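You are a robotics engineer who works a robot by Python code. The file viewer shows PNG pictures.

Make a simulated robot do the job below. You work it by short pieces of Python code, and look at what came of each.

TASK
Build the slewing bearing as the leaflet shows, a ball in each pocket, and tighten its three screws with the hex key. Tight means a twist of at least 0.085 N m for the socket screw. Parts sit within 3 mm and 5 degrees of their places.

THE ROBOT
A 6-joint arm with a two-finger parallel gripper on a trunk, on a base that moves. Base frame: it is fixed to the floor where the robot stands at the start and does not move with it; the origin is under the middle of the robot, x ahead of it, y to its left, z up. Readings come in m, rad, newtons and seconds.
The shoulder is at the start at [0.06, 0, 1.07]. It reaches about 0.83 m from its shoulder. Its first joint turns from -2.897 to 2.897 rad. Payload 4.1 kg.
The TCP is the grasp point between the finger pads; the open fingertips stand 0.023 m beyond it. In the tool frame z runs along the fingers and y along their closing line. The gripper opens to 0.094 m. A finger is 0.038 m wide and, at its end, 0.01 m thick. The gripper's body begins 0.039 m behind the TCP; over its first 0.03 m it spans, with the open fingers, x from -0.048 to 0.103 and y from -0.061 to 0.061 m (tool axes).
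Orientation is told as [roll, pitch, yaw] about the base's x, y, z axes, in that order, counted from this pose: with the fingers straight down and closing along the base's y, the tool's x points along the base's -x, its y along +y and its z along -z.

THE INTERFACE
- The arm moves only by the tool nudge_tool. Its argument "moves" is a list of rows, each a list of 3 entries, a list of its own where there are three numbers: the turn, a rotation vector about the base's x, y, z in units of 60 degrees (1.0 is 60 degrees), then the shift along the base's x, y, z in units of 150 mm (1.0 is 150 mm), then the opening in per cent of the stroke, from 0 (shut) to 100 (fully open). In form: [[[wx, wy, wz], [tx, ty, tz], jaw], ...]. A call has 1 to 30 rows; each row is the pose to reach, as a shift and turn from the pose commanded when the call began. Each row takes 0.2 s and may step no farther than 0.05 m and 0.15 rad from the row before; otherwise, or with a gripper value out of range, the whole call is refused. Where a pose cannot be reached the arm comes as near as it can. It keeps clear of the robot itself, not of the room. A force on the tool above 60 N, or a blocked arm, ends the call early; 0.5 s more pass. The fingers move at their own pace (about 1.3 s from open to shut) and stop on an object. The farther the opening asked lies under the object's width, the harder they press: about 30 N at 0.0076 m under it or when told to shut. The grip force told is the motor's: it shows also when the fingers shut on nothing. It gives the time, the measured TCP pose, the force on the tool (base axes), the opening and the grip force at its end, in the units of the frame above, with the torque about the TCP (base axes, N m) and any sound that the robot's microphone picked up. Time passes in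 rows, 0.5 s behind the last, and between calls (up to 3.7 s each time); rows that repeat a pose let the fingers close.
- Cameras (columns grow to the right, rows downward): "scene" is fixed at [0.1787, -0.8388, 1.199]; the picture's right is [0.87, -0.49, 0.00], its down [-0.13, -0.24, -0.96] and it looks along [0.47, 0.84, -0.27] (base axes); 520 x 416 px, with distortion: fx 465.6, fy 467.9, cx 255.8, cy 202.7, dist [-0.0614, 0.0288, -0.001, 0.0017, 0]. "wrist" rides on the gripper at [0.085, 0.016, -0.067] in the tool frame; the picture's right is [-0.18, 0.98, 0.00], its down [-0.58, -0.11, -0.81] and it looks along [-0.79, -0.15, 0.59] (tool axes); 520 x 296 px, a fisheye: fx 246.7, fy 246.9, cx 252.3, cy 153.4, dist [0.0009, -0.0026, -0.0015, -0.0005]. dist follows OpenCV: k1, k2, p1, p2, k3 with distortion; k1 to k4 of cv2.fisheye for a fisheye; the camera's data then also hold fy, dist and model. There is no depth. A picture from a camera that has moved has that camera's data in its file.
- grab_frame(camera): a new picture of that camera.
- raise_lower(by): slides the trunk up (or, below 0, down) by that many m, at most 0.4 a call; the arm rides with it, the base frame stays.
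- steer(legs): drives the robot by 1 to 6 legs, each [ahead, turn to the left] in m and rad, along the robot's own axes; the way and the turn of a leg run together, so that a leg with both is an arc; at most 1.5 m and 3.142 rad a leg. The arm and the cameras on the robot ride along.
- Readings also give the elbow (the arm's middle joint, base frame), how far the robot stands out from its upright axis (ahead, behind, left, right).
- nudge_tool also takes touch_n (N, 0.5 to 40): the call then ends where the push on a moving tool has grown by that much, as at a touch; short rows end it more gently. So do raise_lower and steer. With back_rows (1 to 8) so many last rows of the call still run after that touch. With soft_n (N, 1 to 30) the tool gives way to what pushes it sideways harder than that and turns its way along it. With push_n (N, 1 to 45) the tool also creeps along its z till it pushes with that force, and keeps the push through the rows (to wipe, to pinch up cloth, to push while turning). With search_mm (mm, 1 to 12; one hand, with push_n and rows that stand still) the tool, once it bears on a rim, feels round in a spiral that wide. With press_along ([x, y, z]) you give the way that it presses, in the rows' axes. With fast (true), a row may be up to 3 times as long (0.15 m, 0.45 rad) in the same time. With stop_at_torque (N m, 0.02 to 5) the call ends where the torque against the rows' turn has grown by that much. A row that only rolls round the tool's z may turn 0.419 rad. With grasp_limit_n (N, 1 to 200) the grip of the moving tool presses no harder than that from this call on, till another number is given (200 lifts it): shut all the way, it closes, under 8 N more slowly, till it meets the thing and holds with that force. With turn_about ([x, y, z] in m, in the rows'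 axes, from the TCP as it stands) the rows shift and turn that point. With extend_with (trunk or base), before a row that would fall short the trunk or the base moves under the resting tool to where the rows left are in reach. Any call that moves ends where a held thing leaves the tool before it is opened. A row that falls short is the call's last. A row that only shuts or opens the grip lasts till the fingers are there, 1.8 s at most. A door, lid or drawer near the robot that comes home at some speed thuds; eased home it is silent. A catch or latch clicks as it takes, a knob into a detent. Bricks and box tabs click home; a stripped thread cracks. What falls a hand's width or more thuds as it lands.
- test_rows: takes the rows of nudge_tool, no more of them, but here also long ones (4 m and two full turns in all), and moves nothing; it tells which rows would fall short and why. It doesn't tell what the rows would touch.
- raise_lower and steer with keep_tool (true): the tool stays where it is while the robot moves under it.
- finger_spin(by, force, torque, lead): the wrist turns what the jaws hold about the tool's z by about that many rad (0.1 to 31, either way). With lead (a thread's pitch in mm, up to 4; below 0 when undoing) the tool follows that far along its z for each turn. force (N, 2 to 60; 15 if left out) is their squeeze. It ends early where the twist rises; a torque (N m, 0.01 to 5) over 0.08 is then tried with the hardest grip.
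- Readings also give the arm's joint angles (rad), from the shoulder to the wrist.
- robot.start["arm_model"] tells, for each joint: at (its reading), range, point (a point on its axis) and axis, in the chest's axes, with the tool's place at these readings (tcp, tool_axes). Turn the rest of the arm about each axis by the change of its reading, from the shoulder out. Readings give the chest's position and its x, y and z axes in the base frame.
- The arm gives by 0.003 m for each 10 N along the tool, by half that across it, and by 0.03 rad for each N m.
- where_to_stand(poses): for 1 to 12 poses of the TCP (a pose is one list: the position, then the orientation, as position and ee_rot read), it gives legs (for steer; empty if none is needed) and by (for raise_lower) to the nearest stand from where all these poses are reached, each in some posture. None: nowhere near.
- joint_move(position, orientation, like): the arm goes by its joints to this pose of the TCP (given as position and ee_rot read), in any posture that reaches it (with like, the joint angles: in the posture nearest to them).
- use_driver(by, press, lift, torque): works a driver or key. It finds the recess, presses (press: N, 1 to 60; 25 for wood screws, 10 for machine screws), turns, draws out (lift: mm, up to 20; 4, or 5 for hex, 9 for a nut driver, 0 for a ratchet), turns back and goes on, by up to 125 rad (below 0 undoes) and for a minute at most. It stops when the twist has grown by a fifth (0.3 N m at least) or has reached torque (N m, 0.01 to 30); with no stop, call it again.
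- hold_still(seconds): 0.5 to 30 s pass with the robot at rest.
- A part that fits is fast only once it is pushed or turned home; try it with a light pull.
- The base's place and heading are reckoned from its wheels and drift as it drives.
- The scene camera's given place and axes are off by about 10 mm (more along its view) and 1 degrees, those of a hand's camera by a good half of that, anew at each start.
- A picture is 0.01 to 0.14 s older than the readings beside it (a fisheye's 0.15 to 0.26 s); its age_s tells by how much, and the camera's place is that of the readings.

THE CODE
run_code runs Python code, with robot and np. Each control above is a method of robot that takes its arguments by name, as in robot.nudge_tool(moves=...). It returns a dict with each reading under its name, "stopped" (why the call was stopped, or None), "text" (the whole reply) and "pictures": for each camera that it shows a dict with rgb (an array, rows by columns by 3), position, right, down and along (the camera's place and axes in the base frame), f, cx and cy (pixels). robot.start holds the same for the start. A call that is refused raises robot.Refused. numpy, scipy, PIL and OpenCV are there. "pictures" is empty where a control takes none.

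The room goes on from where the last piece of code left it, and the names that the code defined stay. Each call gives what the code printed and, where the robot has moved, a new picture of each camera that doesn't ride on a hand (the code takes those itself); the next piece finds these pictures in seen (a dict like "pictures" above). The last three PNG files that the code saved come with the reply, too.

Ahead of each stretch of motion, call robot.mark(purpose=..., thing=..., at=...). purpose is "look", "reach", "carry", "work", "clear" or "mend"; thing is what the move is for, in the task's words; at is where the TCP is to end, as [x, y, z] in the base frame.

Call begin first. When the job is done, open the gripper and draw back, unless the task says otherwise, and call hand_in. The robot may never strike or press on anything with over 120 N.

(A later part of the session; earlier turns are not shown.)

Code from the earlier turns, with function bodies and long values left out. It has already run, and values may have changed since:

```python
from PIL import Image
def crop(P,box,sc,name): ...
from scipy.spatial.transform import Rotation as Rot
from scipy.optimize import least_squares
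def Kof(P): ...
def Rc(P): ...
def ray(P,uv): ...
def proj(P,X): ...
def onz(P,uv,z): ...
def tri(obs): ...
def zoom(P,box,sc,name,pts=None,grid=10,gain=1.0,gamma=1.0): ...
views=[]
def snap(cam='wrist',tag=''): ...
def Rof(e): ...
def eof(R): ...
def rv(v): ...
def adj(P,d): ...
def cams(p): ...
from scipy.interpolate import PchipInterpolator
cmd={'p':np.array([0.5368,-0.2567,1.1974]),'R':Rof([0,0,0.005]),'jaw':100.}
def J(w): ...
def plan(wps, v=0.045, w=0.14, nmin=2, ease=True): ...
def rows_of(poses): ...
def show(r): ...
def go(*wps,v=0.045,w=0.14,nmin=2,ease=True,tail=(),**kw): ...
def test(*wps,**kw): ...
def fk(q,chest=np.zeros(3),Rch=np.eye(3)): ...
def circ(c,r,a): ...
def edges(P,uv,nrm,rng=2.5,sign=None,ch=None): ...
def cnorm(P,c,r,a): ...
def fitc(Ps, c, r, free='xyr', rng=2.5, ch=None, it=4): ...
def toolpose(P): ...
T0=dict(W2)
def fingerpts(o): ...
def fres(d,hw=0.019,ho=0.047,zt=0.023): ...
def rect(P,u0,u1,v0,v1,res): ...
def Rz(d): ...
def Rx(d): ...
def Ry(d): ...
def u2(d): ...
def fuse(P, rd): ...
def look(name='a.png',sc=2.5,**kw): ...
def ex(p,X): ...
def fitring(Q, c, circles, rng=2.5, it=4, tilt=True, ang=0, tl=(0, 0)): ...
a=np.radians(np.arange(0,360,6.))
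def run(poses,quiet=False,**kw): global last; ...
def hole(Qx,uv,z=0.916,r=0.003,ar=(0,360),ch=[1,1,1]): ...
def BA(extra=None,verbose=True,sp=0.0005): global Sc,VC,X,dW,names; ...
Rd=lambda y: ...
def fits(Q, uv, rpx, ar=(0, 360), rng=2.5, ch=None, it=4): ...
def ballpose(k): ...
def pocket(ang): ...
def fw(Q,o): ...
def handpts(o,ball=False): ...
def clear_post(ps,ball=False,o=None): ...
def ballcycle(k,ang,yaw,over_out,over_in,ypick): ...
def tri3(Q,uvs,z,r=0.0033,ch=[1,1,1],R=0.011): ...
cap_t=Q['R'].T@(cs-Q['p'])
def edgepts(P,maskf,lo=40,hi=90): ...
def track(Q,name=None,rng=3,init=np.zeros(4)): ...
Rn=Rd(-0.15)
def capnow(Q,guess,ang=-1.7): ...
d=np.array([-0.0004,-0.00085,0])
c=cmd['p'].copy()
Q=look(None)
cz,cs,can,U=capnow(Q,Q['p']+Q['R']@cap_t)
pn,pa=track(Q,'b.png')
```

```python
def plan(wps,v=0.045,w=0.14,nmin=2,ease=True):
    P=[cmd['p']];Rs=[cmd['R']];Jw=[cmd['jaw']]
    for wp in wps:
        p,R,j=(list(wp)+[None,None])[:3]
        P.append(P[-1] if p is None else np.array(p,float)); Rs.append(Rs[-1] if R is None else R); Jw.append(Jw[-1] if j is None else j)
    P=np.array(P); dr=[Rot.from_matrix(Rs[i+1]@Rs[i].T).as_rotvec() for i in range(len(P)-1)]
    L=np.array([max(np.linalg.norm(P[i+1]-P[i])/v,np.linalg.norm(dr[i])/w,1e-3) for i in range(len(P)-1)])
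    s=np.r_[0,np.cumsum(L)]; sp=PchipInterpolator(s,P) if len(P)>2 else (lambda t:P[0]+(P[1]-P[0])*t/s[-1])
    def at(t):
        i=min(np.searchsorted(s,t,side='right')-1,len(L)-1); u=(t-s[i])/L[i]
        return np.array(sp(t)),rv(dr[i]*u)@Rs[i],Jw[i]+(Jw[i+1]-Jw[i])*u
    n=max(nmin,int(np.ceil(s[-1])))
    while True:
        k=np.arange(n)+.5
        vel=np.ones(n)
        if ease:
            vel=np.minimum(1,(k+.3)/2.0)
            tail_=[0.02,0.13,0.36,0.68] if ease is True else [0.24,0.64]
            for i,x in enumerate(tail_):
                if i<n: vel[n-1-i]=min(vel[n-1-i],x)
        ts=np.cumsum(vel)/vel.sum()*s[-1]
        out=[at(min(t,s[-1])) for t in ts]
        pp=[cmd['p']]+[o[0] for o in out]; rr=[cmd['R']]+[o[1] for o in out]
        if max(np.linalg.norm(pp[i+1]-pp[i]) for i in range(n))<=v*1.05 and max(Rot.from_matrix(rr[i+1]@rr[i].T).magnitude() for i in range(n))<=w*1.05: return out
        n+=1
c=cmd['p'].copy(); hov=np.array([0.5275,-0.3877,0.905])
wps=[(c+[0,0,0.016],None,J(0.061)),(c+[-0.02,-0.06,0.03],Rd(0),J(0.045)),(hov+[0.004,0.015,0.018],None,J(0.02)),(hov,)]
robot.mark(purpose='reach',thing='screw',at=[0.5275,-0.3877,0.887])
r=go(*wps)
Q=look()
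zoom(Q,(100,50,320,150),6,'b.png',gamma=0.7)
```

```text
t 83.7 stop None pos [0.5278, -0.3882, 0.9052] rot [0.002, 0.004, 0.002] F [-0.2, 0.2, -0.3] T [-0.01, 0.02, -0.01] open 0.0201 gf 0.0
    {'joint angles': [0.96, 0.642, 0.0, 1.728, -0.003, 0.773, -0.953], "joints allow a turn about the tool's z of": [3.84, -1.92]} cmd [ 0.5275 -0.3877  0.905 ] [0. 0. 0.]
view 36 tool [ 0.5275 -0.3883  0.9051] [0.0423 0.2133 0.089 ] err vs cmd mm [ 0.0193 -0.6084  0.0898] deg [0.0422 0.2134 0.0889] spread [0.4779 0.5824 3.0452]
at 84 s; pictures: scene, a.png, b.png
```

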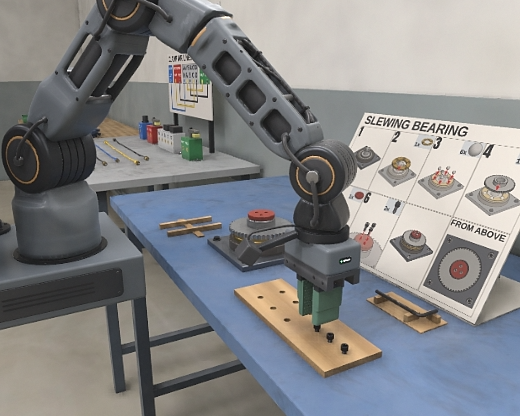

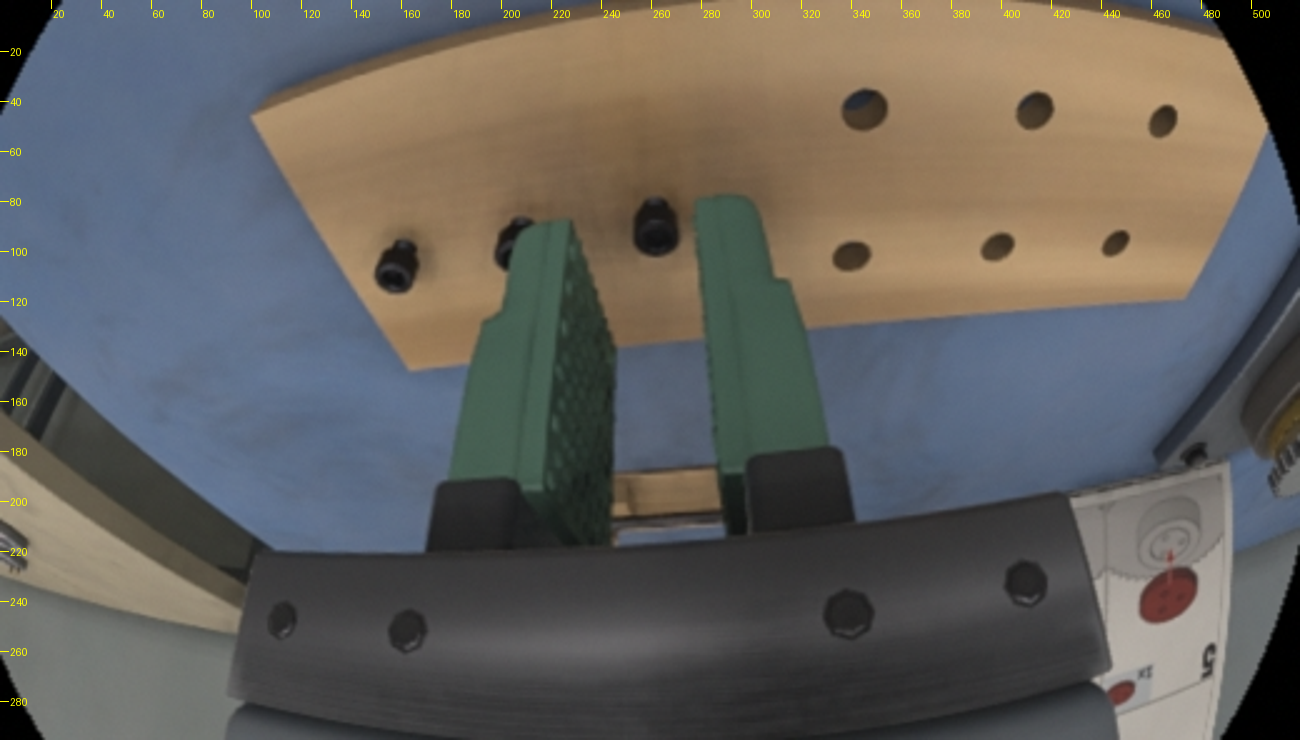

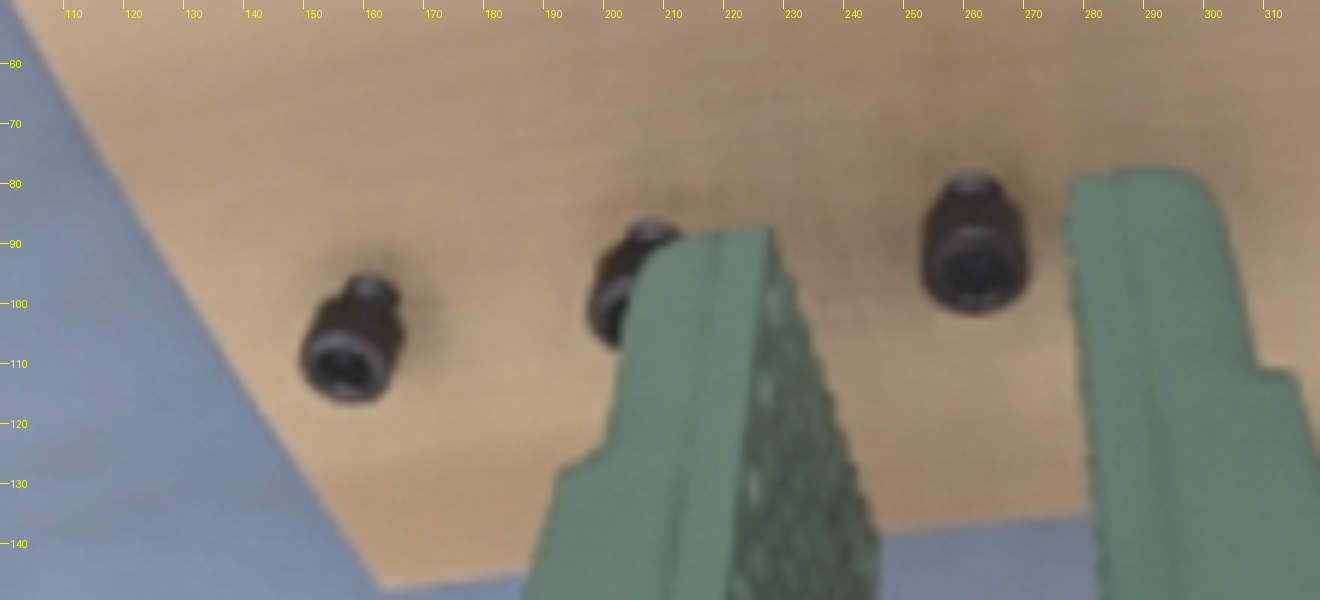

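```python
U=[hole(Q,uv,0.856,0.004) for uv in [(345.5,43),(413.5,43.3),(464.5,48),(340,101.3),(398.7,97.7),(446,96.3)]]
H=onz(Q,U,0.856); sp=np.mean([np.linalg.norm(H[0]-H[2])/2,np.linalg.norm(H[3]-H[5])/2]); sp2=np.mean(np.linalg.norm(H[:3]-H[3:],axis=1)); print(H,sp,sp2)
k=0.04/sp; print('tray z',Q['position'][2]+(0.856-Q['position'][2])*k)
for z in(0.866,0.868,0.870):
    a1=fitc([(Q,(-100,100))],onz(Q,(262,94.7),z),0.005,'xy',rng=2,ch=[1,1,0]); a3=fitc([(Q,(-140,50))],onz(Q,(157.2,110.5),z),0.005,'xy',rng=2,ch=[1,1,0])
    b1=onz(Q,(262,94.7),z);b3=onz(Q,(157.2,110.5),z)
    print(z,a1[0],a3[0],np.linalg.norm(a1[0]-a3[0]),b1,np.linalg.norm(b1-b3), fitc([(Q,(-110,110))],a1[0][:3],0.005,'xyr',rng=2,ch=[1,1,0])[0][3])
zoom(Q,(240,70,285,110),24,'b.png',gamma=0.5)
```

```text
[[ 0.5107 -0.3409  0.856 ]
 [ 0.5119 -0.3003  0.856 ]
 [ 0.5131 -0.2596  0.856 ]
 [ 0.5511 -0.3421  0.856 ]
 [ 0.5523 -0.3015  0.856 ]
 [ 0.5535 -0.2609  0.856 ]] 0.04066234946381647 0.040449759848695394
tray z 0.8577852248837303
0.866 [ 0.5299 -0.3872  0.866   0.005 ] [ 0.5282 -0.448   0.866   0.005 ] 0.06081748053462187 [ 0.5298 -0.3872  0.866 ] 0.0607012496501139 0.004795354065017074
0.868 [ 0.5282 -0.387   0.868   0.005 ] [ 0.5265 -0.4464  0.868   0.005 ] 0.05943234447661463 [ 0.5282 -0.3869  0.868 ] 0.059482310933741206 0.004699059912924305
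0.87 [ 0.5264 -0.3868  0.87    0.005 ] [ 0.5249 -0.4448  0.87    0.005 ] 0.058040946198703224 [ 0.5265 -0.3867  0.87  ] 0.05826337221736862 0.004602766050477701
at 84 s; pictures: b.png
```

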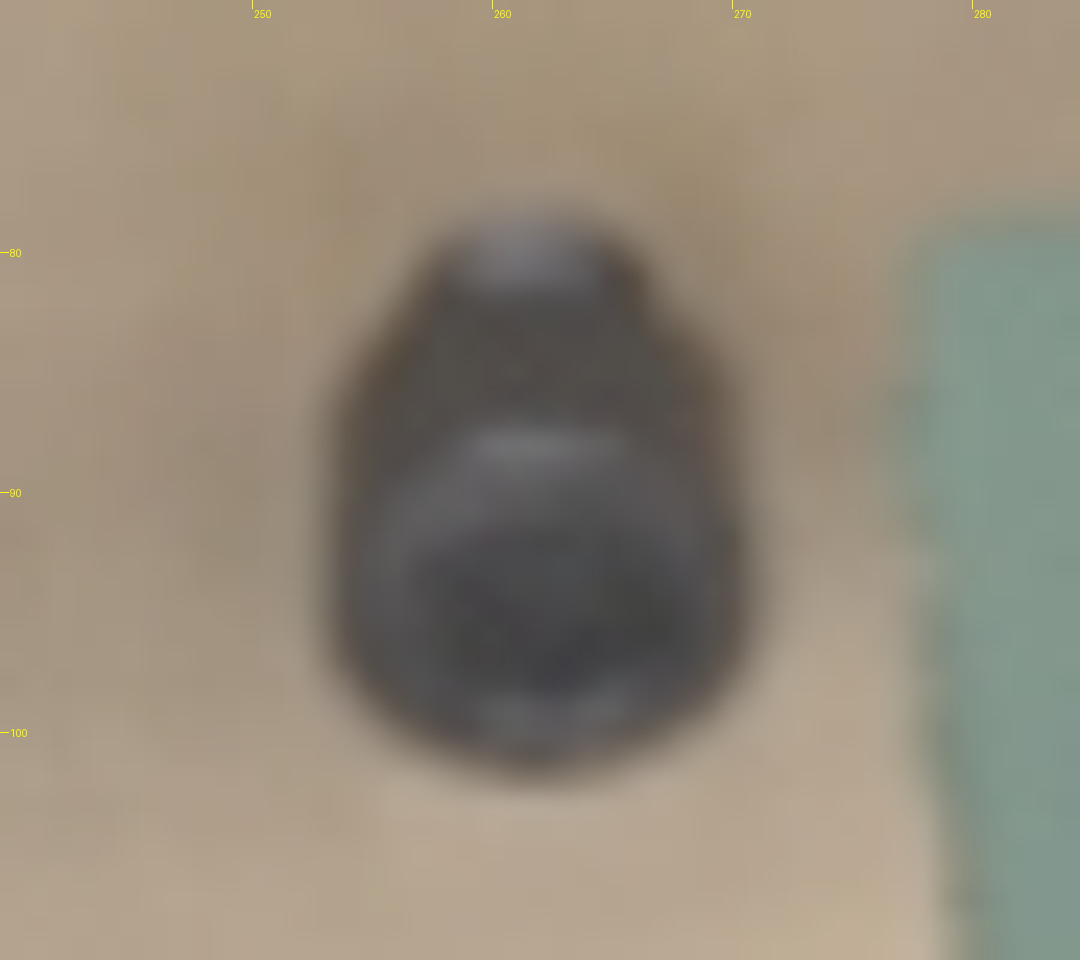

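```python
capc=np.array([0.6271,-0.0647,0.9268]); cang=-1.8
def caphole(k): return capc+0.011*u2(cang+{'A':0,'C':120,'B':240}[k])
g=np.array([0.5286,-0.3866,0.886])
robot.mark(purpose='reach',thing='screw',at=list(g))
r=go((g,Rd(0),J(0.017)),v=0.012,ease=2,tail=[J(0.005)])
Q=look(None); Qs1=Q
zoom(Q,(225,85,295,145),15,'b.png',gamma=0.5,pts=proj(Q,circ([0.5286,-0.387,0.8675],0.005,a)))
assert 0.008<r['opening']<0.011 and r['gripper_force']>5
t=caphole('B')+[0,0,0.0185+0.020+0.004]; print(t)
robot.mark(purpose='carry',thing='screw',at=list(t-[0,0,0.013]))
r=go((g+[0,0,0.02],),(g+[0.02,0.07,0.07],),(t+[-0.012,-0.04,0.016],),(t+[0,0,0.005],),(t,))
Q=look()
zoom(Q,(205,60,315,160),10,'c.png',gamma=0.6)
```

```text
t 85.6 stop None pos [0.5282, -0.3871, 0.8865] rot [0.002, 0.004, 0.0] F [-0.2, 0.0, -0.4] T [0.04, -0.03, 0.0] open 0.0088 gf 20.4
    {'joint angles': [0.956, 0.679, 0.0, 1.731, -0.003, 0.733, -0.949], "joints allow a turn about the tool's z of": [3.84, -1.92]} cmd [ 0.5286 -0.3866  0.886 ] [0. 0. 0.]
view 37 tool [ 0.5284 -0.3871  0.8868] [0.0683 0.1901 0.0289] err vs cmd mm [-0.2141 -0.4581  0.8149] deg [0.0682 0.1902 0.0288] spread [0.3647 0.113  2.3687]
[ 0.6213 -0.074   0.9693]
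t 88.5 stop None pos [0.6211, -0.0722, 0.9699] rot [0.002, 0.004, 0.002] F [0.1, 0.7, -0.6] T [0.0, 0.01, 0.01] open 0.0088 gf 20.5
    {'joint angles': [0.202, 0.262, 0.0, 2.107, 0.0, 0.777, -0.199], "joints allow a turn about the tool's z of": [3.142, -2.793]} cmd [ 0.6213 -0.074   0.9693] [0. 0. 0.]
view 38 tool [ 0.6215 -0.0729  0.9698] [0.0166 0.2257 0.1198] err vs cmd mm [0.1694 1.1712 0.4579] deg [0.0164 0.2257 0.1198] spread [1.0097 1.238  1.8845]
at 89 s; pictures: scene, b.png, a.png, c.png
```

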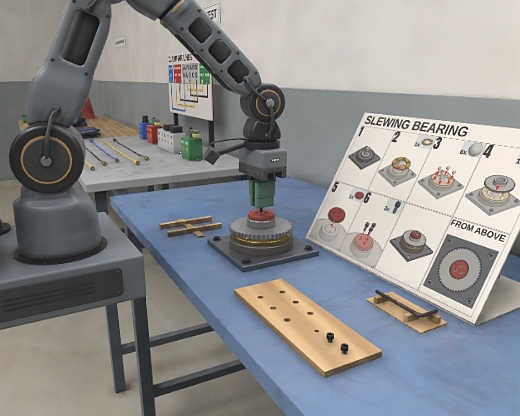

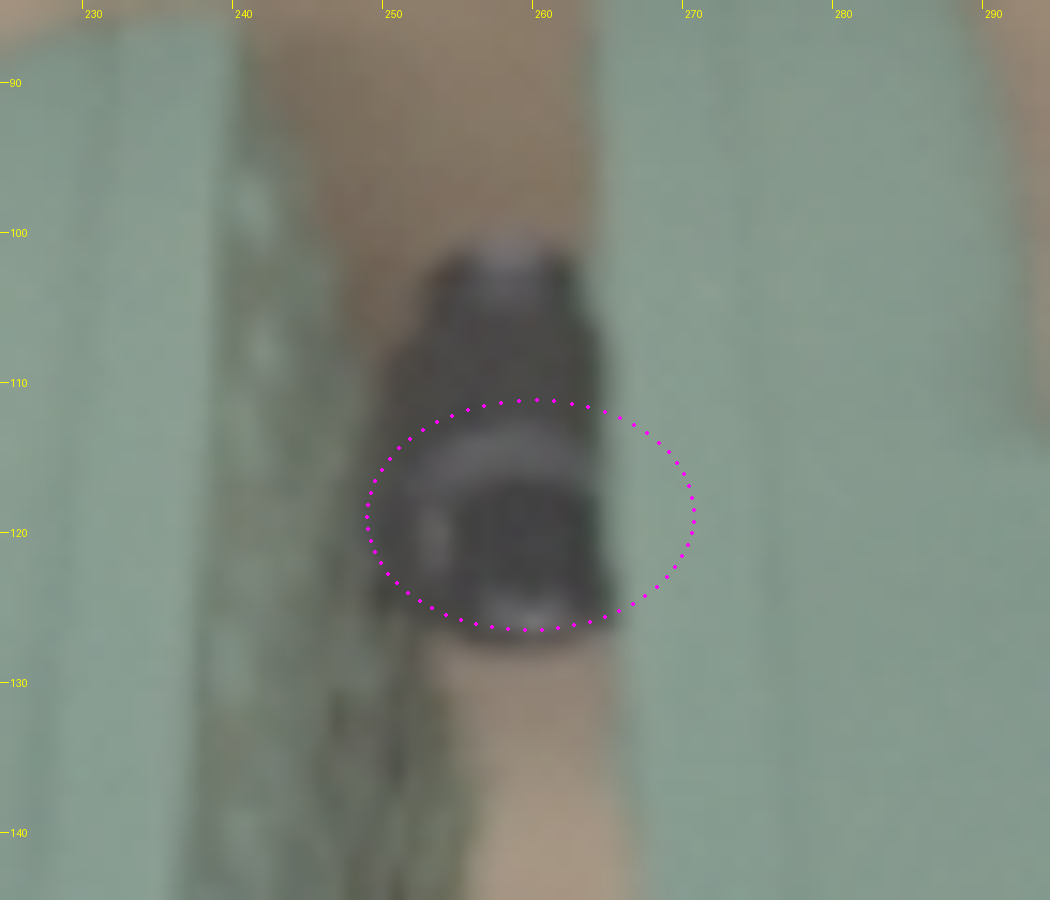

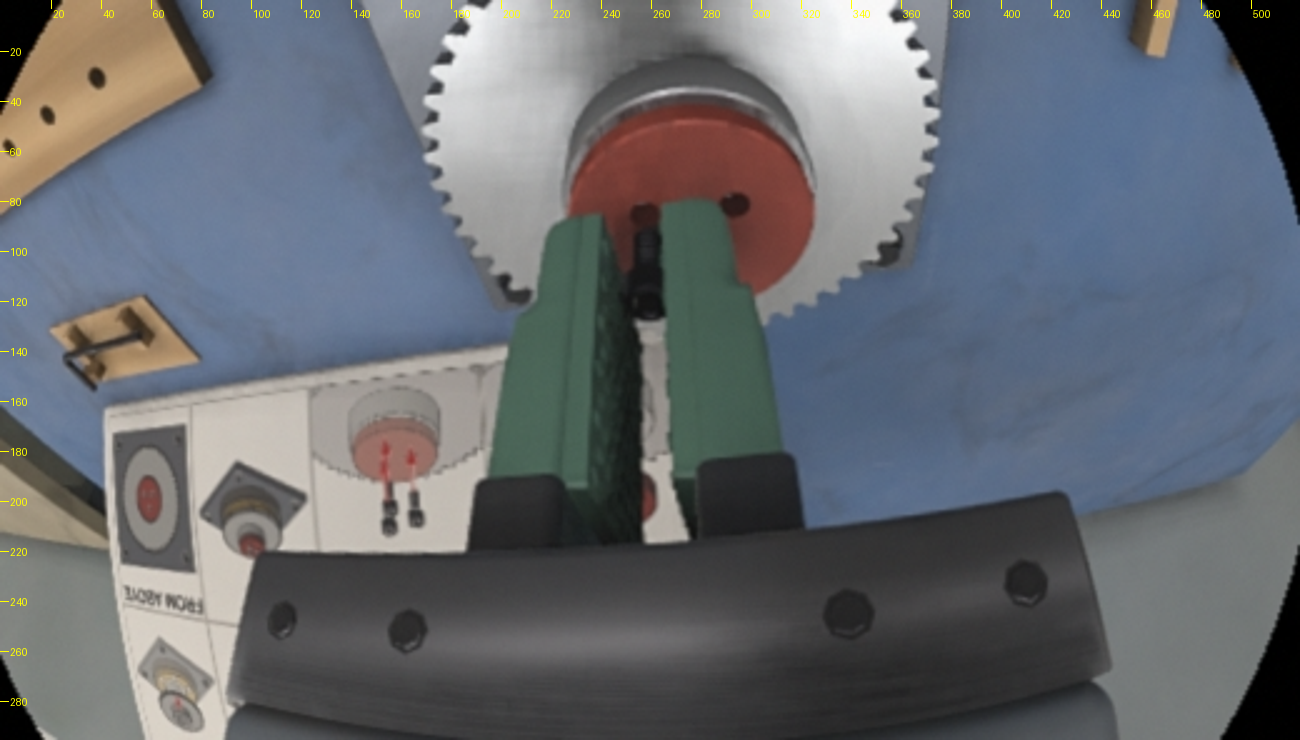

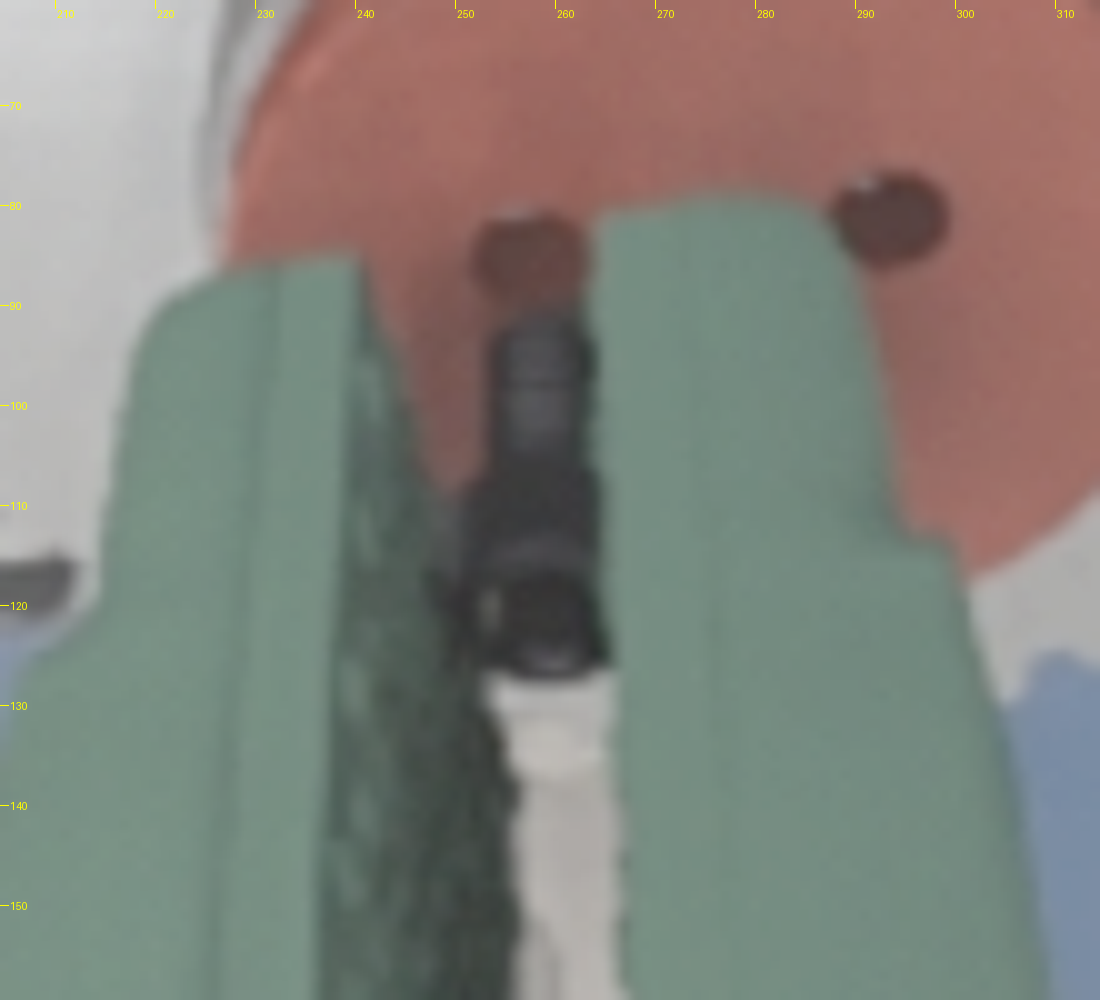

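```python
TH={k:h for k,h in zip(['b3','b2','b1','b6','b5','b4'],H)}
ims=[]
for i in (15,17,19,21,23,37):
    P=adj(views[i],dW); ims.append(np.array(zoom(P,(0,0,520,220),1.25,None,grid=50,pts=proj(P,H))))
Image.fromarray(np.vstack([np.hstack(ims[0:2]),np.hstack(ims[2:4]),np.hstack(ims[4:6])])).save('a.png')
zoom(Qs1,(100,70,320,170),6,'b.png',gamma=0.7)
```

```text
at 89 s; pictures: a.png, b.png
```

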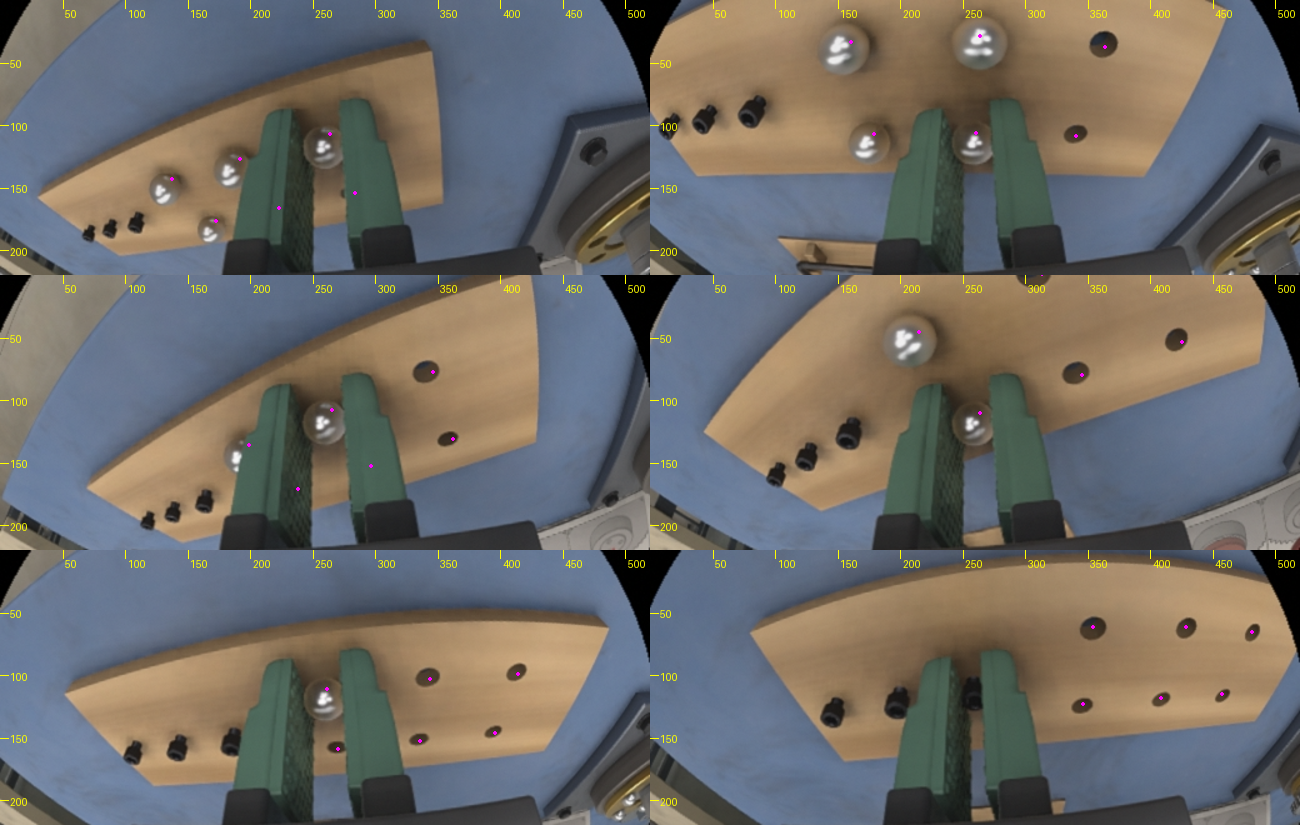

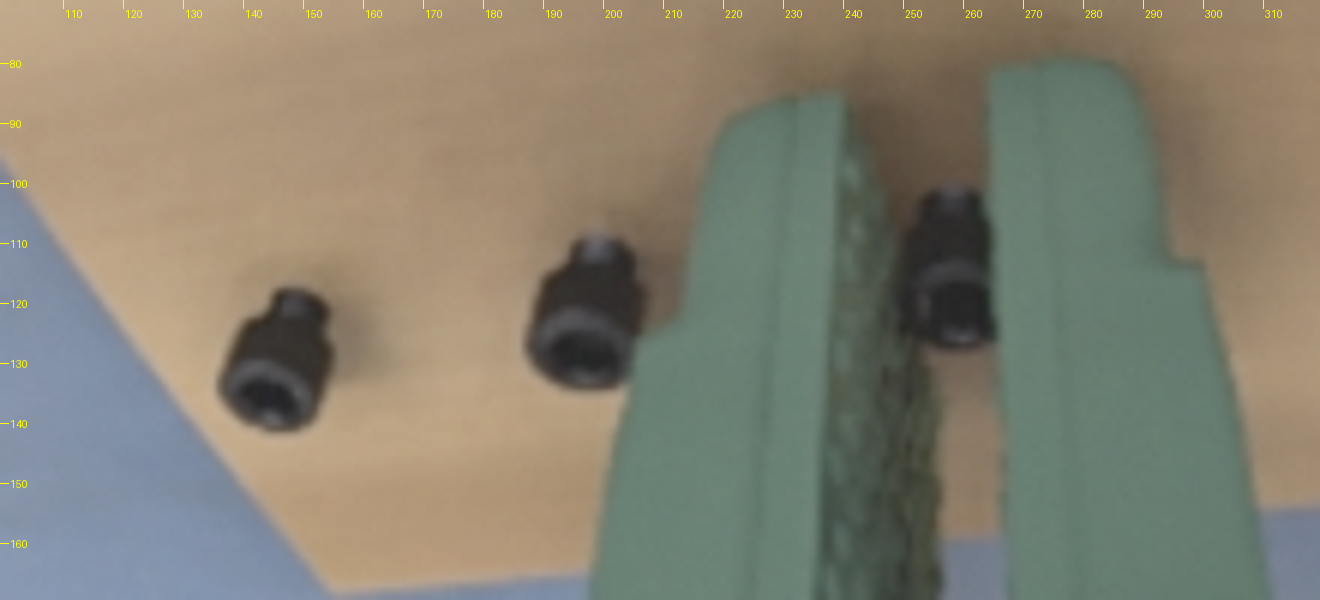

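```python
o2={}
vis={17:['b1','b4'],19:['b1','b4'],21:['b5','b4'],23:['b1','b2','b4','b5','b6'],36:list(TH),37:list(TH)}
for i,L in vis.items():
    P=adj(views[i],dW)
    for k in L:
        f_=fitc([(P,(0,360))],TH[k]-[0.0008,0.001,0],0.004,'xyr',rng=4,ch=[1,1,0],it=6); o2.setdefault(k,[]).append((i,proj(P,f_[0][:3])))
S3_={'s1':np.array([0.5286,-0.3875,0.8675]),'s2':np.array([0.5277,-0.4175,0.8675]),'s3':np.array([0.5268,-0.4475,0.8675])}
rs=[]
for i,L in {15:['s1','s2'],17:['s1','s2'],19:['s1','s2','s3'],21:['s1','s2','s3'],23:['s2','s3'],36:['s1','s3'],37:['s2','s3']}.items():
    P=adj(views[i],dW)
    for k in L:
        d=S3_[k]-P['position']; az=np.degrees(np.arctan2(d[1],d[0]))
        f_=fitc([(P,(az-95,az+(95 if (i,k)!=(37,'s2') else 50)))],S3_[k],0.0047,'xy',rng=3,ch=[1,1,0],it=6); o2.setdefault(k,[]).append((i,proj(P,f_[0][:3])))
        rs.append(fitc([(P,(az-100,az+100))],f_[0][:3],0.0047,'xyr',rng=2,ch=[1,1,0])[0][3])
print(np.round(np.array(rs)*1000,2))
nm=list(o2); vs=sorted({i for k in nm for i,_ in o2[k]})
def f(p):
    c={i:adj(adj(views[i],dW),p[6*j:6*j+6]) for j,i in enumerate(vs)}; Xs=p[6*len(vs):].reshape(-1,3); e_=[]
    for k,x in zip(nm,Xs):
        for i,uv in o2[k]: e_+=list((proj(c[i],x)-uv)/0.2)
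    e_+=list((p[:6*len(vs)].reshape(-1,6)/np.array([.0005]*3+[.0015]*3)).ravel())
    for g_ in(list(TH),list(S3_)):
        z=Xs[[nm.index(k) for k in g_],2]; e_+=list((z-z.mean())/0.0001)
    return np.array(e_)
s=least_squares(f,np.r_[np.zeros(6*len(vs)),np.ravel([{**TH,**S3_}[k] for k in nm])],loss='soft_l1',x_scale=0.001); print(s.cost)
XT=dict(zip(nm,s.x[6*len(vs):].reshape(-1,3)))
for k in nm: print(k,XT[k])
CT={i:adj(adj(views[i],dW),s.x[6*j:6*j+6]) for j,i in enumerate(vs)}
for j,i in enumerate(vs): print(i,1000*Rc(views[i])@s.x[6*j:6*j+3],1000*s.x[6*j+3:6*j+6])
Tw=adj(T0,dW)
def totool(C,x): return Tw['position']+Rc(Tw)@(Rc(C).T@(x-C['position']))
print('s1 in tool',totool(CT[37],XT['s1']), proj(CT[37],XT['s1']+[0.0047,0,0]))
```

```text
[4.6  4.59 4.77 4.73 4.68 4.65 4.67 4.72 4.69 4.69 4.66 4.71 4.7  4.66 4.49 4.79]
8.894931730897184
b1 [ 0.5116 -0.2615  0.8571]
b4 [ 0.5515 -0.2628  0.857 ]
b5 [ 0.5503 -0.3028  0.857 ]
b2 [ 0.5104 -0.3016  0.857 ]
b6 [ 0.549  -0.3428  0.857 ]
b3 [ 0.5092 -0.3416  0.857 ]
s1 [ 0.528  -0.3872  0.8674]
s2 [ 0.5271 -0.4171  0.8674]
s3 [ 0.5261 -0.4469  0.8673]
15 [-0.0233 -0.0916  0.1243] [-0.1553 -0.1734 -0.0714]
17 [-0.0625 -0.7507 -0.0145] [ 0.0101 -0.4721 -0.6613]
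19 [0.2381 0.454  0.2957] [-0.6477  0.0288 -1.2109]
21 [0.111  0.5159 0.32  ] [-0.3198  0.2117 -0.5773]
23 [ 0.0943 -0.266   0.325 ] [-0.3761 -0.1424  0.2436]
36 [-0.4863 -0.1528 -0.587 ] [ 0.4223 -0.4626  0.59  ]
37 [-0.2417  0.3041 -1.5065] [0.1739 0.2483 0.1961]
s1 in tool [ 0.0001 -0.0005  0.0179] [260.4719 127.826 ]
at 89 s; pictures: none, as the robot has not moved
```

```python
Q=adj(views[38],dW)
for L in(0.017,0.018,0.019,0.020): print(L,proj(Tw,[0.0001+0.0029,-0.0003,0.0179+L-0.0005]),proj(Tw,[0.0001+0.0025,-0.0003,0.0179+L]))
print('shank sides',proj(Tw,[[0.0001,-0.0003-0.003,0.032],[0.0001,-0.0003+0.003,0.032]]))
pn,pa=track(Q,'b.png')
capoff=np.array([0.00015,-0.0003,0.008])
def caphole2(k,pn): return pn+capoff+0.011*u2(cang+{'A':0,'C':120,'B':240}[k])
for k,ar in(('B',(40,320)),('C',(-60,200))):
    print(k,caphole2(k,pn),fitc([(Q,ar)],caphole2(k,pn),0.0033,'xy',rng=2,ch=[1,0,0]))
tip=Q['p']+Q['R']@[0.0001,-0.0003,0.0359]; print('tip',tip,'diff',1000*(caphole2('B',pn)-tip))
```

```text
0.017 [257.5051  92.8878] [257.6404  92.8593]
0.018 [257.4821  91.6153] [257.6167  91.5935]
0.019 [257.4592  90.3587] [257.5931  90.3434]
0.02 [257.4364  89.1177] [257.5697  89.1089]
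shank sides [[252.6547 101.2582]
 [264.632   99.5492]]
track [-0.2141  0.471  -1.5104] 0.029669109102609004 res 0.08935076076646162 323
B [ 0.6211 -0.0736  0.9258] (array([ 0.6212, -0.0735,  0.9258,  0.0033]), np.float64(0.12487946158170776), 67)
C [ 0.6217 -0.0545  0.9258] (array([ 0.6217, -0.0546,  0.9258,  0.0033]), np.float64(0.11180058800350844), 64)
tip [ 0.6212 -0.0732  0.9339] diff [-0.0926 -0.41   -8.0689]
at 89 s; pictures: b.png
```

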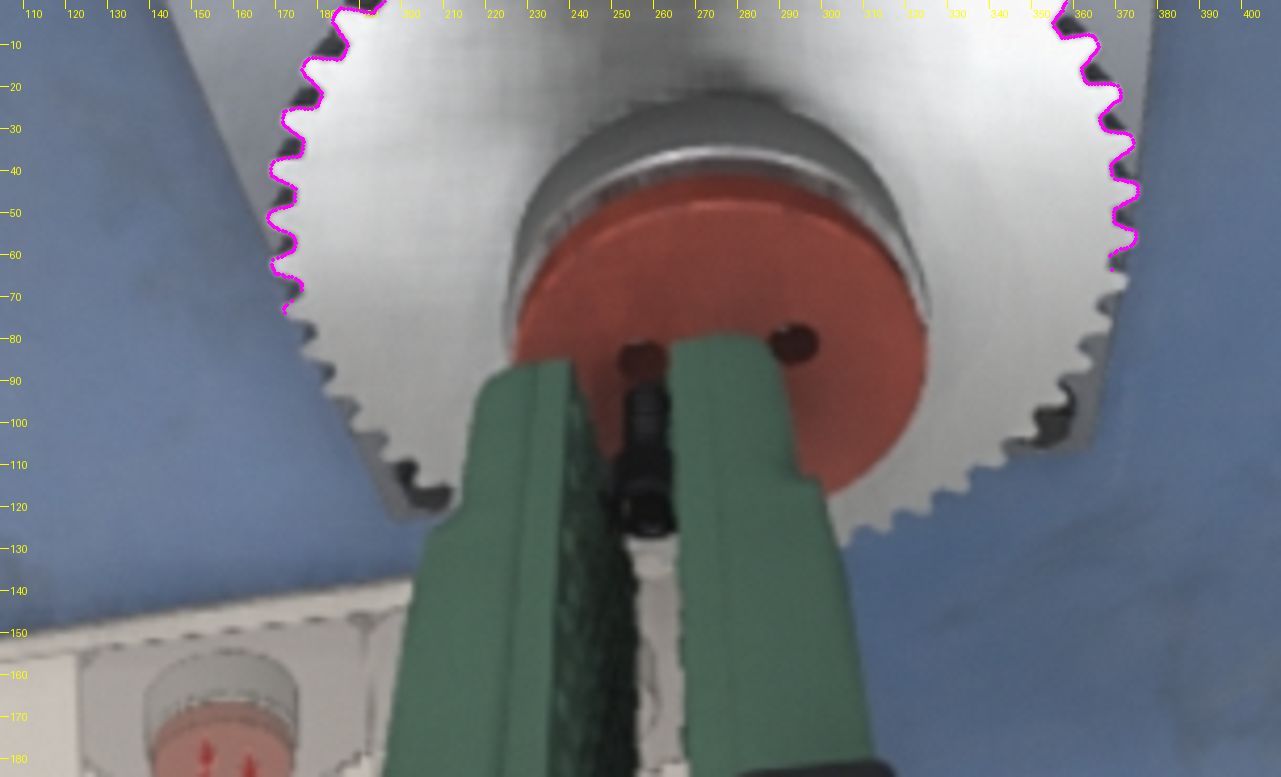

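```python
st=np.array([0.0001,-0.0002,0.0365])
c=cmd['p'].copy(); d=np.array([-0.0001,-0.0005,-0.006])
r=run([(c+d*u,cmd['R'],cmd['jaw']) for u in (0.6,0.95,1.0)])
Q=look(None); pn,pa=track(Q)
tip=Q['p']+Q['R']@st; dd=caphole2('B',pn)-tip; print('diff',1000*dd)
zoom(Q,(225,70,295,140),15,'c.png',gamma=0.6,pts=np.r_[proj(Q,circ(caphole2('B',pn),0.0033,a[::2])),proj(Q,circ(tip,0.0027,a[::4]))])
```

```text
t 89.3 stop None pos [0.6201, -0.0739, 0.9628] rot [0.003, 0.004, 0.0] F [0.2, -0.5, -0.9] T [-0.04, 0.02, -0.01] open 0.0088 gf 20.4
    {'joint angles': [0.206, 0.274, 0.0, 2.114, 0.0, 0.757, -0.201], "joints allow a turn about the tool's z of": [3.142, -2.793]} cmd [ 0.6212 -0.0745  0.9633] [0. 0. 0.]
view 39 tool [ 0.6205 -0.0744  0.9631] [0.0919 0.225  0.0088] err vs cmd mm [-0.6844  0.1301 -0.2077] deg [0.0919 0.225  0.0087] spread [0.7236 0.9816 2.0314]
track [ 0.4576 -0.762  -1.8195] -0.06995350935065206 res 0.08359108575901154 363
diff [ 1.5353 -0.2506 -1.1122]
at 89 s; pictures: scene, c.png
```

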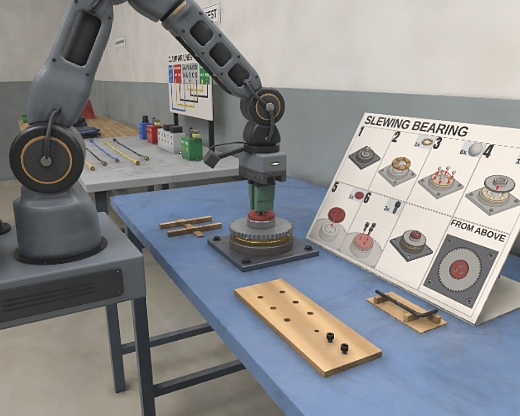

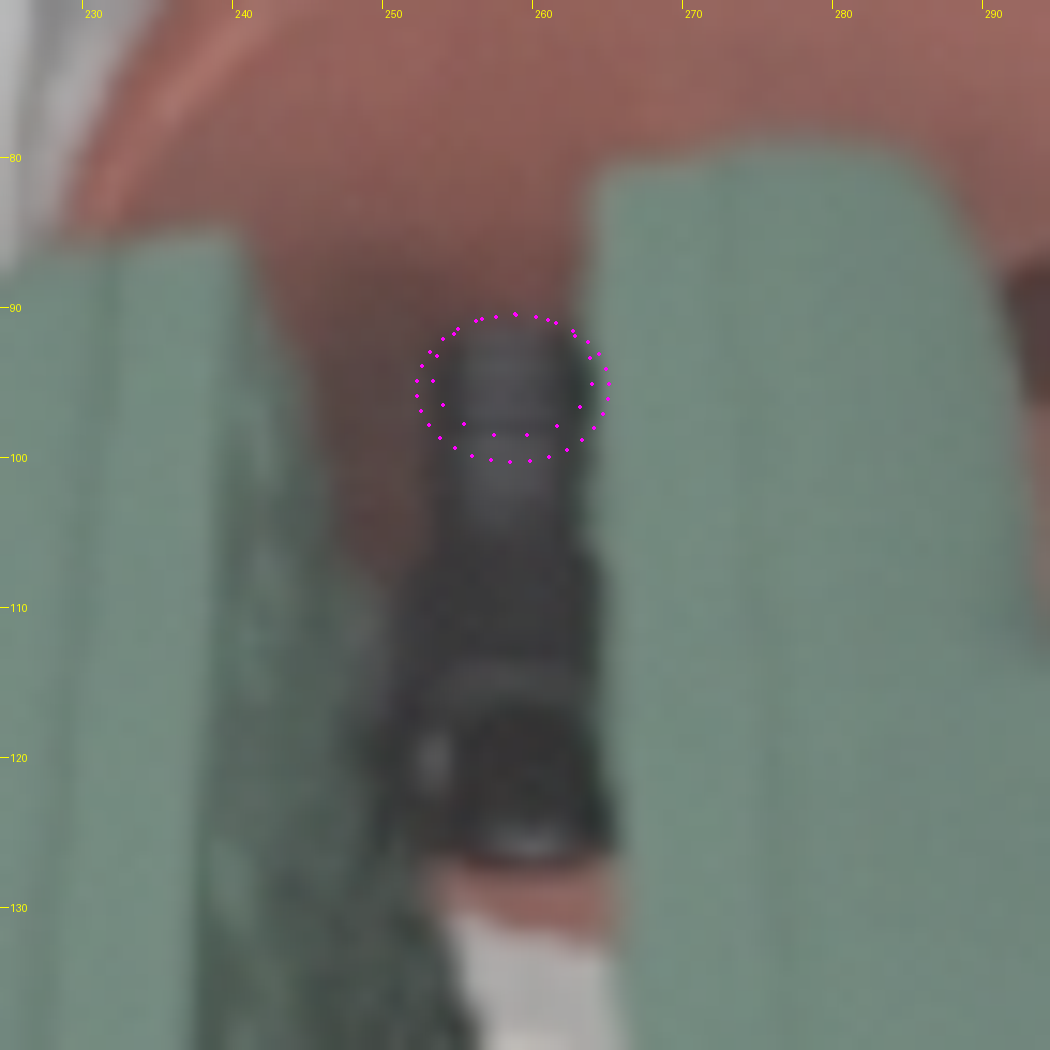

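```python
c=cmd['p'].copy(); d=np.array([0.0013,-0.0002,0.0])
r=run([(c+d*u,cmd['R'],cmd['jaw']) for u in (0.95,1.0)])
Q=look(None); pn,pa=track(Q)
tip=Q['p']+Q['R']@st; dd=caphole2('B',pn)-tip; print('diff',1000*dd)
zoom(Q,(225,70,295,140),15,'c.png',gamma=0.6,pts=np.r_[proj(Q,circ(caphole2('B',pn),0.0033,a[::2])),proj(Q,circ(tip,0.0027,a[::4]))])
```

```text
t 89.9 stop None pos [0.6227, -0.0747, 0.9626] rot [0.003, 0.004, 0.0] F [-0.2, 0.0, 1.3] T [0.01, 0.01, -0.03] open 0.0088 gf 20.8
    {'joint angles': [0.206, 0.281, 0.0, 2.107, 0.0, 0.759, -0.202], "joints allow a turn about the tool's z of": [3.142, -2.793]} cmd [ 0.6225 -0.0747  0.9633] [0. 0. 0.]
view 40 tool [ 0.6225 -0.075   0.9623] [0.0761 0.2433 0.061 ] err vs cmd mm [ 0.0299 -0.2934 -1.0086] deg [0.076  0.2434 0.0609] spread [0.5229 1.0174 2.6376]
track [ 0.5351 -0.332  -1.1927] -0.01745905728976454 res 0.08206638282800977 347
diff [-0.39    0.8132  0.3153]
at 90 s; pictures: scene, c.png
```

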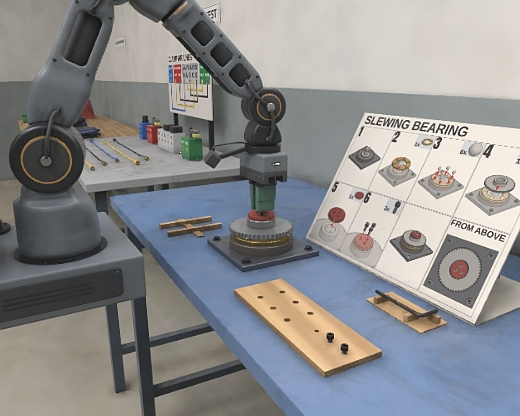

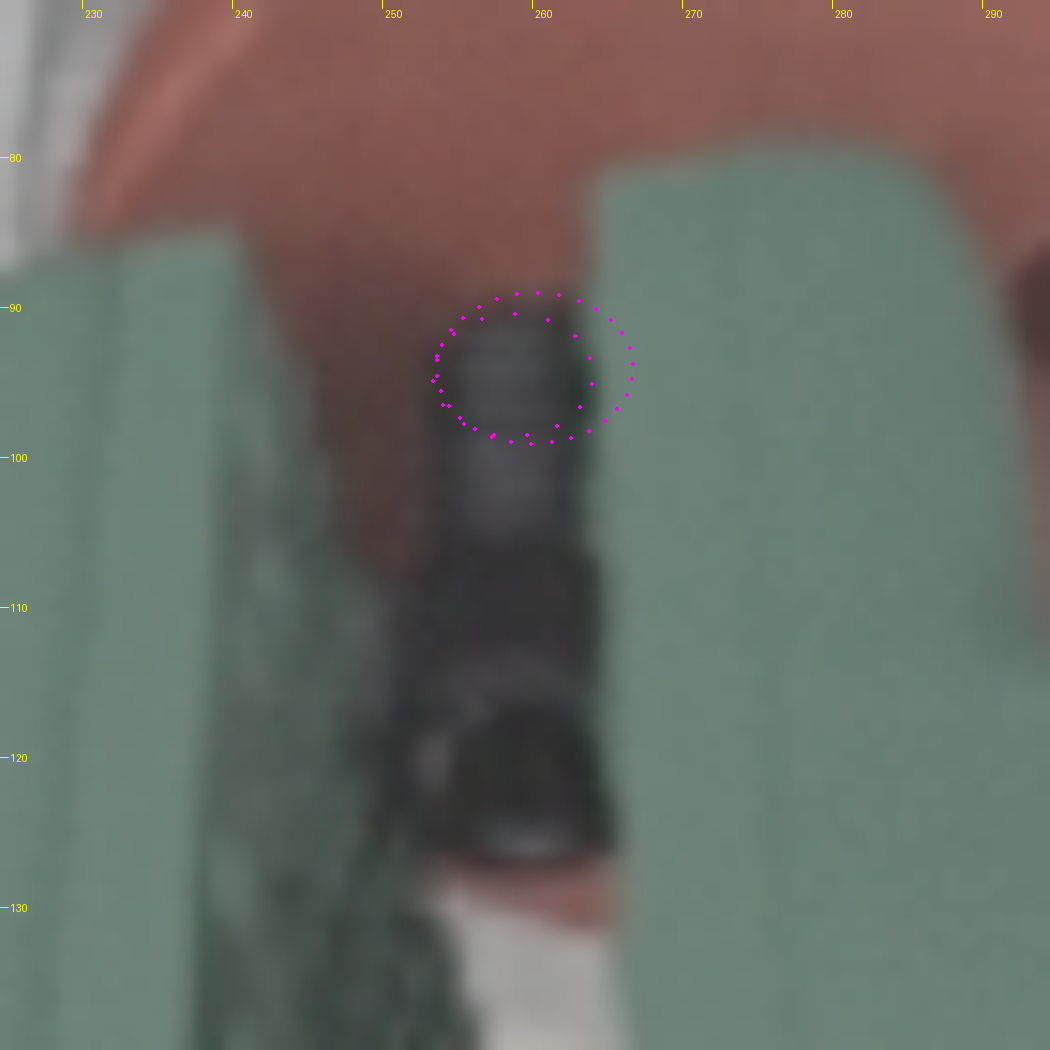

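```python
c=cmd['p'].copy(); d=np.array([-0.0002,0.0006,0.0])
r=run([(c+d+[0,0,-z],cmd['R'],cmd['jaw']) for z in (0.0,0.0005,0.0015,0.003,0.005,0.007,0.009,0.011,0.013)],touch_n=4)
Q=look(None); pn,pa=track(Q)
tip=Q['p']+Q['R']@st; dd=caphole2('B',pn)-tip; print('diff',1000*dd)
print('C',1000*(fitc([(Q,(-60,200))],caphole2('C',pn),0.0033,'xy',rng=2,ch=[1,0,0])[0][:3]-caphole2('C',pn)))
zoom(Q,(205,50,335,150),9,'c.png',gamma=0.6,pts=np.r_[proj(Q,circ(caphole2('B',pn),0.0033,a[::2])),proj(Q,circ(pn+capoff,0.0265,a))])
```

```text
t 92.0 stop stopped in row 8: the force on the tool changed by as much as was asked; the commanded pose now lies on the row's line, as far along as the tool got pos [0.6212, -0.0735, 0.9547] rot [0.003, 0.004, 0.002] F [0.8, 0.7, 0.9] T [0.04, -0.04, -0.05] open 0.0088 gf 20.3
    {'joint angles': [0.204, 0.293, 0.0, 2.115, 0.0, 0.737, -0.201], "joints allow a turn about the tool's z of": [3.142, -2.793], 'stopped in row 8': "the force on the tool changed by as much as was asked; the commanded pose now lies on the row's line, as far along as the tool got"} cmd [ 0.6223 -0.0741  0.9558] [0. 0. 0.]
view 41 tool [ 0.6214 -0.0738  0.9557] [0.0588 0.2076 0.1265] err vs cmd mm [-0.8641  0.3617 -0.0595] deg [0.0586 0.2077 0.1264] spread [0.4057 0.5076 2.1915]
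track [ 0.0812 -0.2296 -0.4045] 0.08288092769892254 res 0.07977793284572546 369
diff [ 0.2272 -0.3283  7.6588]
C [-0.0114 -0.2154  0.    ]
at 92 s; pictures: scene, c.png
```

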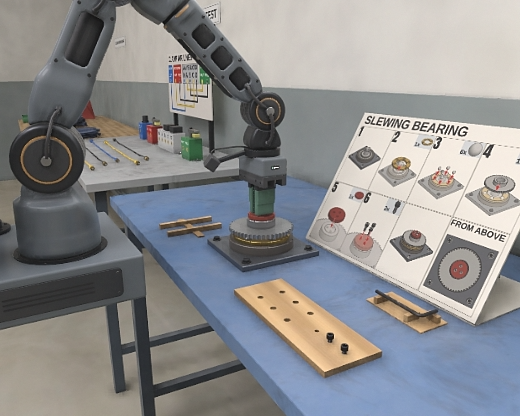

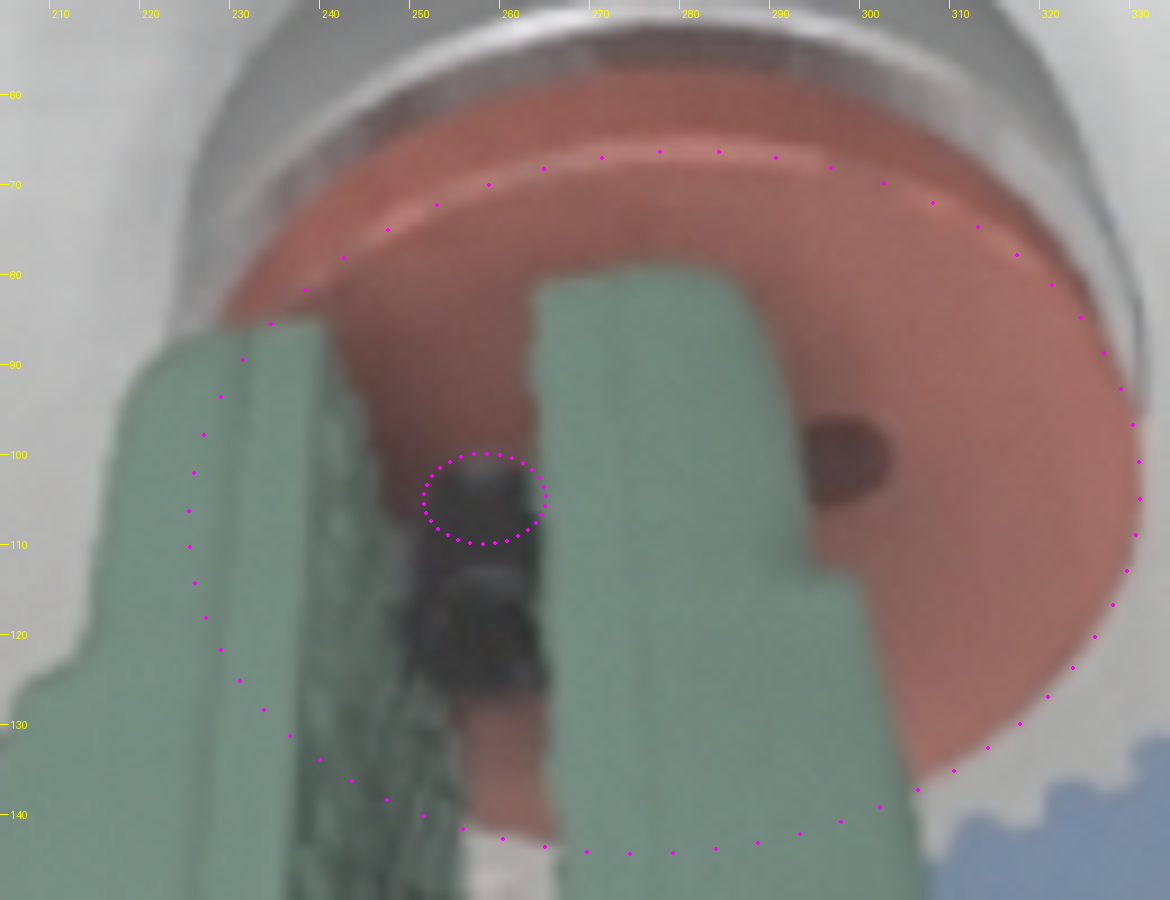

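```python
robot.mark(purpose='work',thing='screw',at=list(cmd['p']-[0,0,0.002]))
r=robot.finger_spin(by=12.5,force=10,torque=0.04,lead=1.0); last=r; print(r['text'])
cmd.update(p=np.array(r['position']),R=Rof(r['ee_rot']),jaw=J(r['opening']))
Q=look()
S2=snap('scene'); zoom(S2,(225,180,300,245),14,'c.png')
```

```text
time_s: 135.5
position: [0.6201, -0.0728, 0.9531]
ee_rot: [-0.006, -0.005, 0.059]
wrist_force: [0.0, -0.6, -0.8]
mean force: [0.06, -0.23, 0.09]
ft_torque: [-0.01, -0.03, -0.01]
opening: 0.0154
gripper_force: 0.0
joint angles: [0.201, 0.288, 0.0, 2.129, -0.012, 0.717, -0.244]
elbow: [0.3734, -0.023, 1.3589]
trunk travel left (down, up): [-0.5, 0.09]
robot x, y, heading: [0.1924, 0.0004, 0.007]
stands out: [0.477, 0.255, 0.271, 0.268]
chest position: [0.1924, 0.0003, 1.0714]
chest axes: [[1.0, 0.005, 0.0], [-0.005, 1.0, 0.0], [0.0, 0.0, 1.0]]
fingers rolled: 12.497
strokes: 6
view 42 tool [ 0.6204 -0.0735  0.9538] [-0.5027 -0.2621  3.3599] err vs cmd mm [ 0.3423 -0.731   0.6731] deg [-0.1601  0.015  -0.0213] spread [1.1261 1.1875 2.284 ]
at 136 s; pictures: scene, a.png, c.png
```

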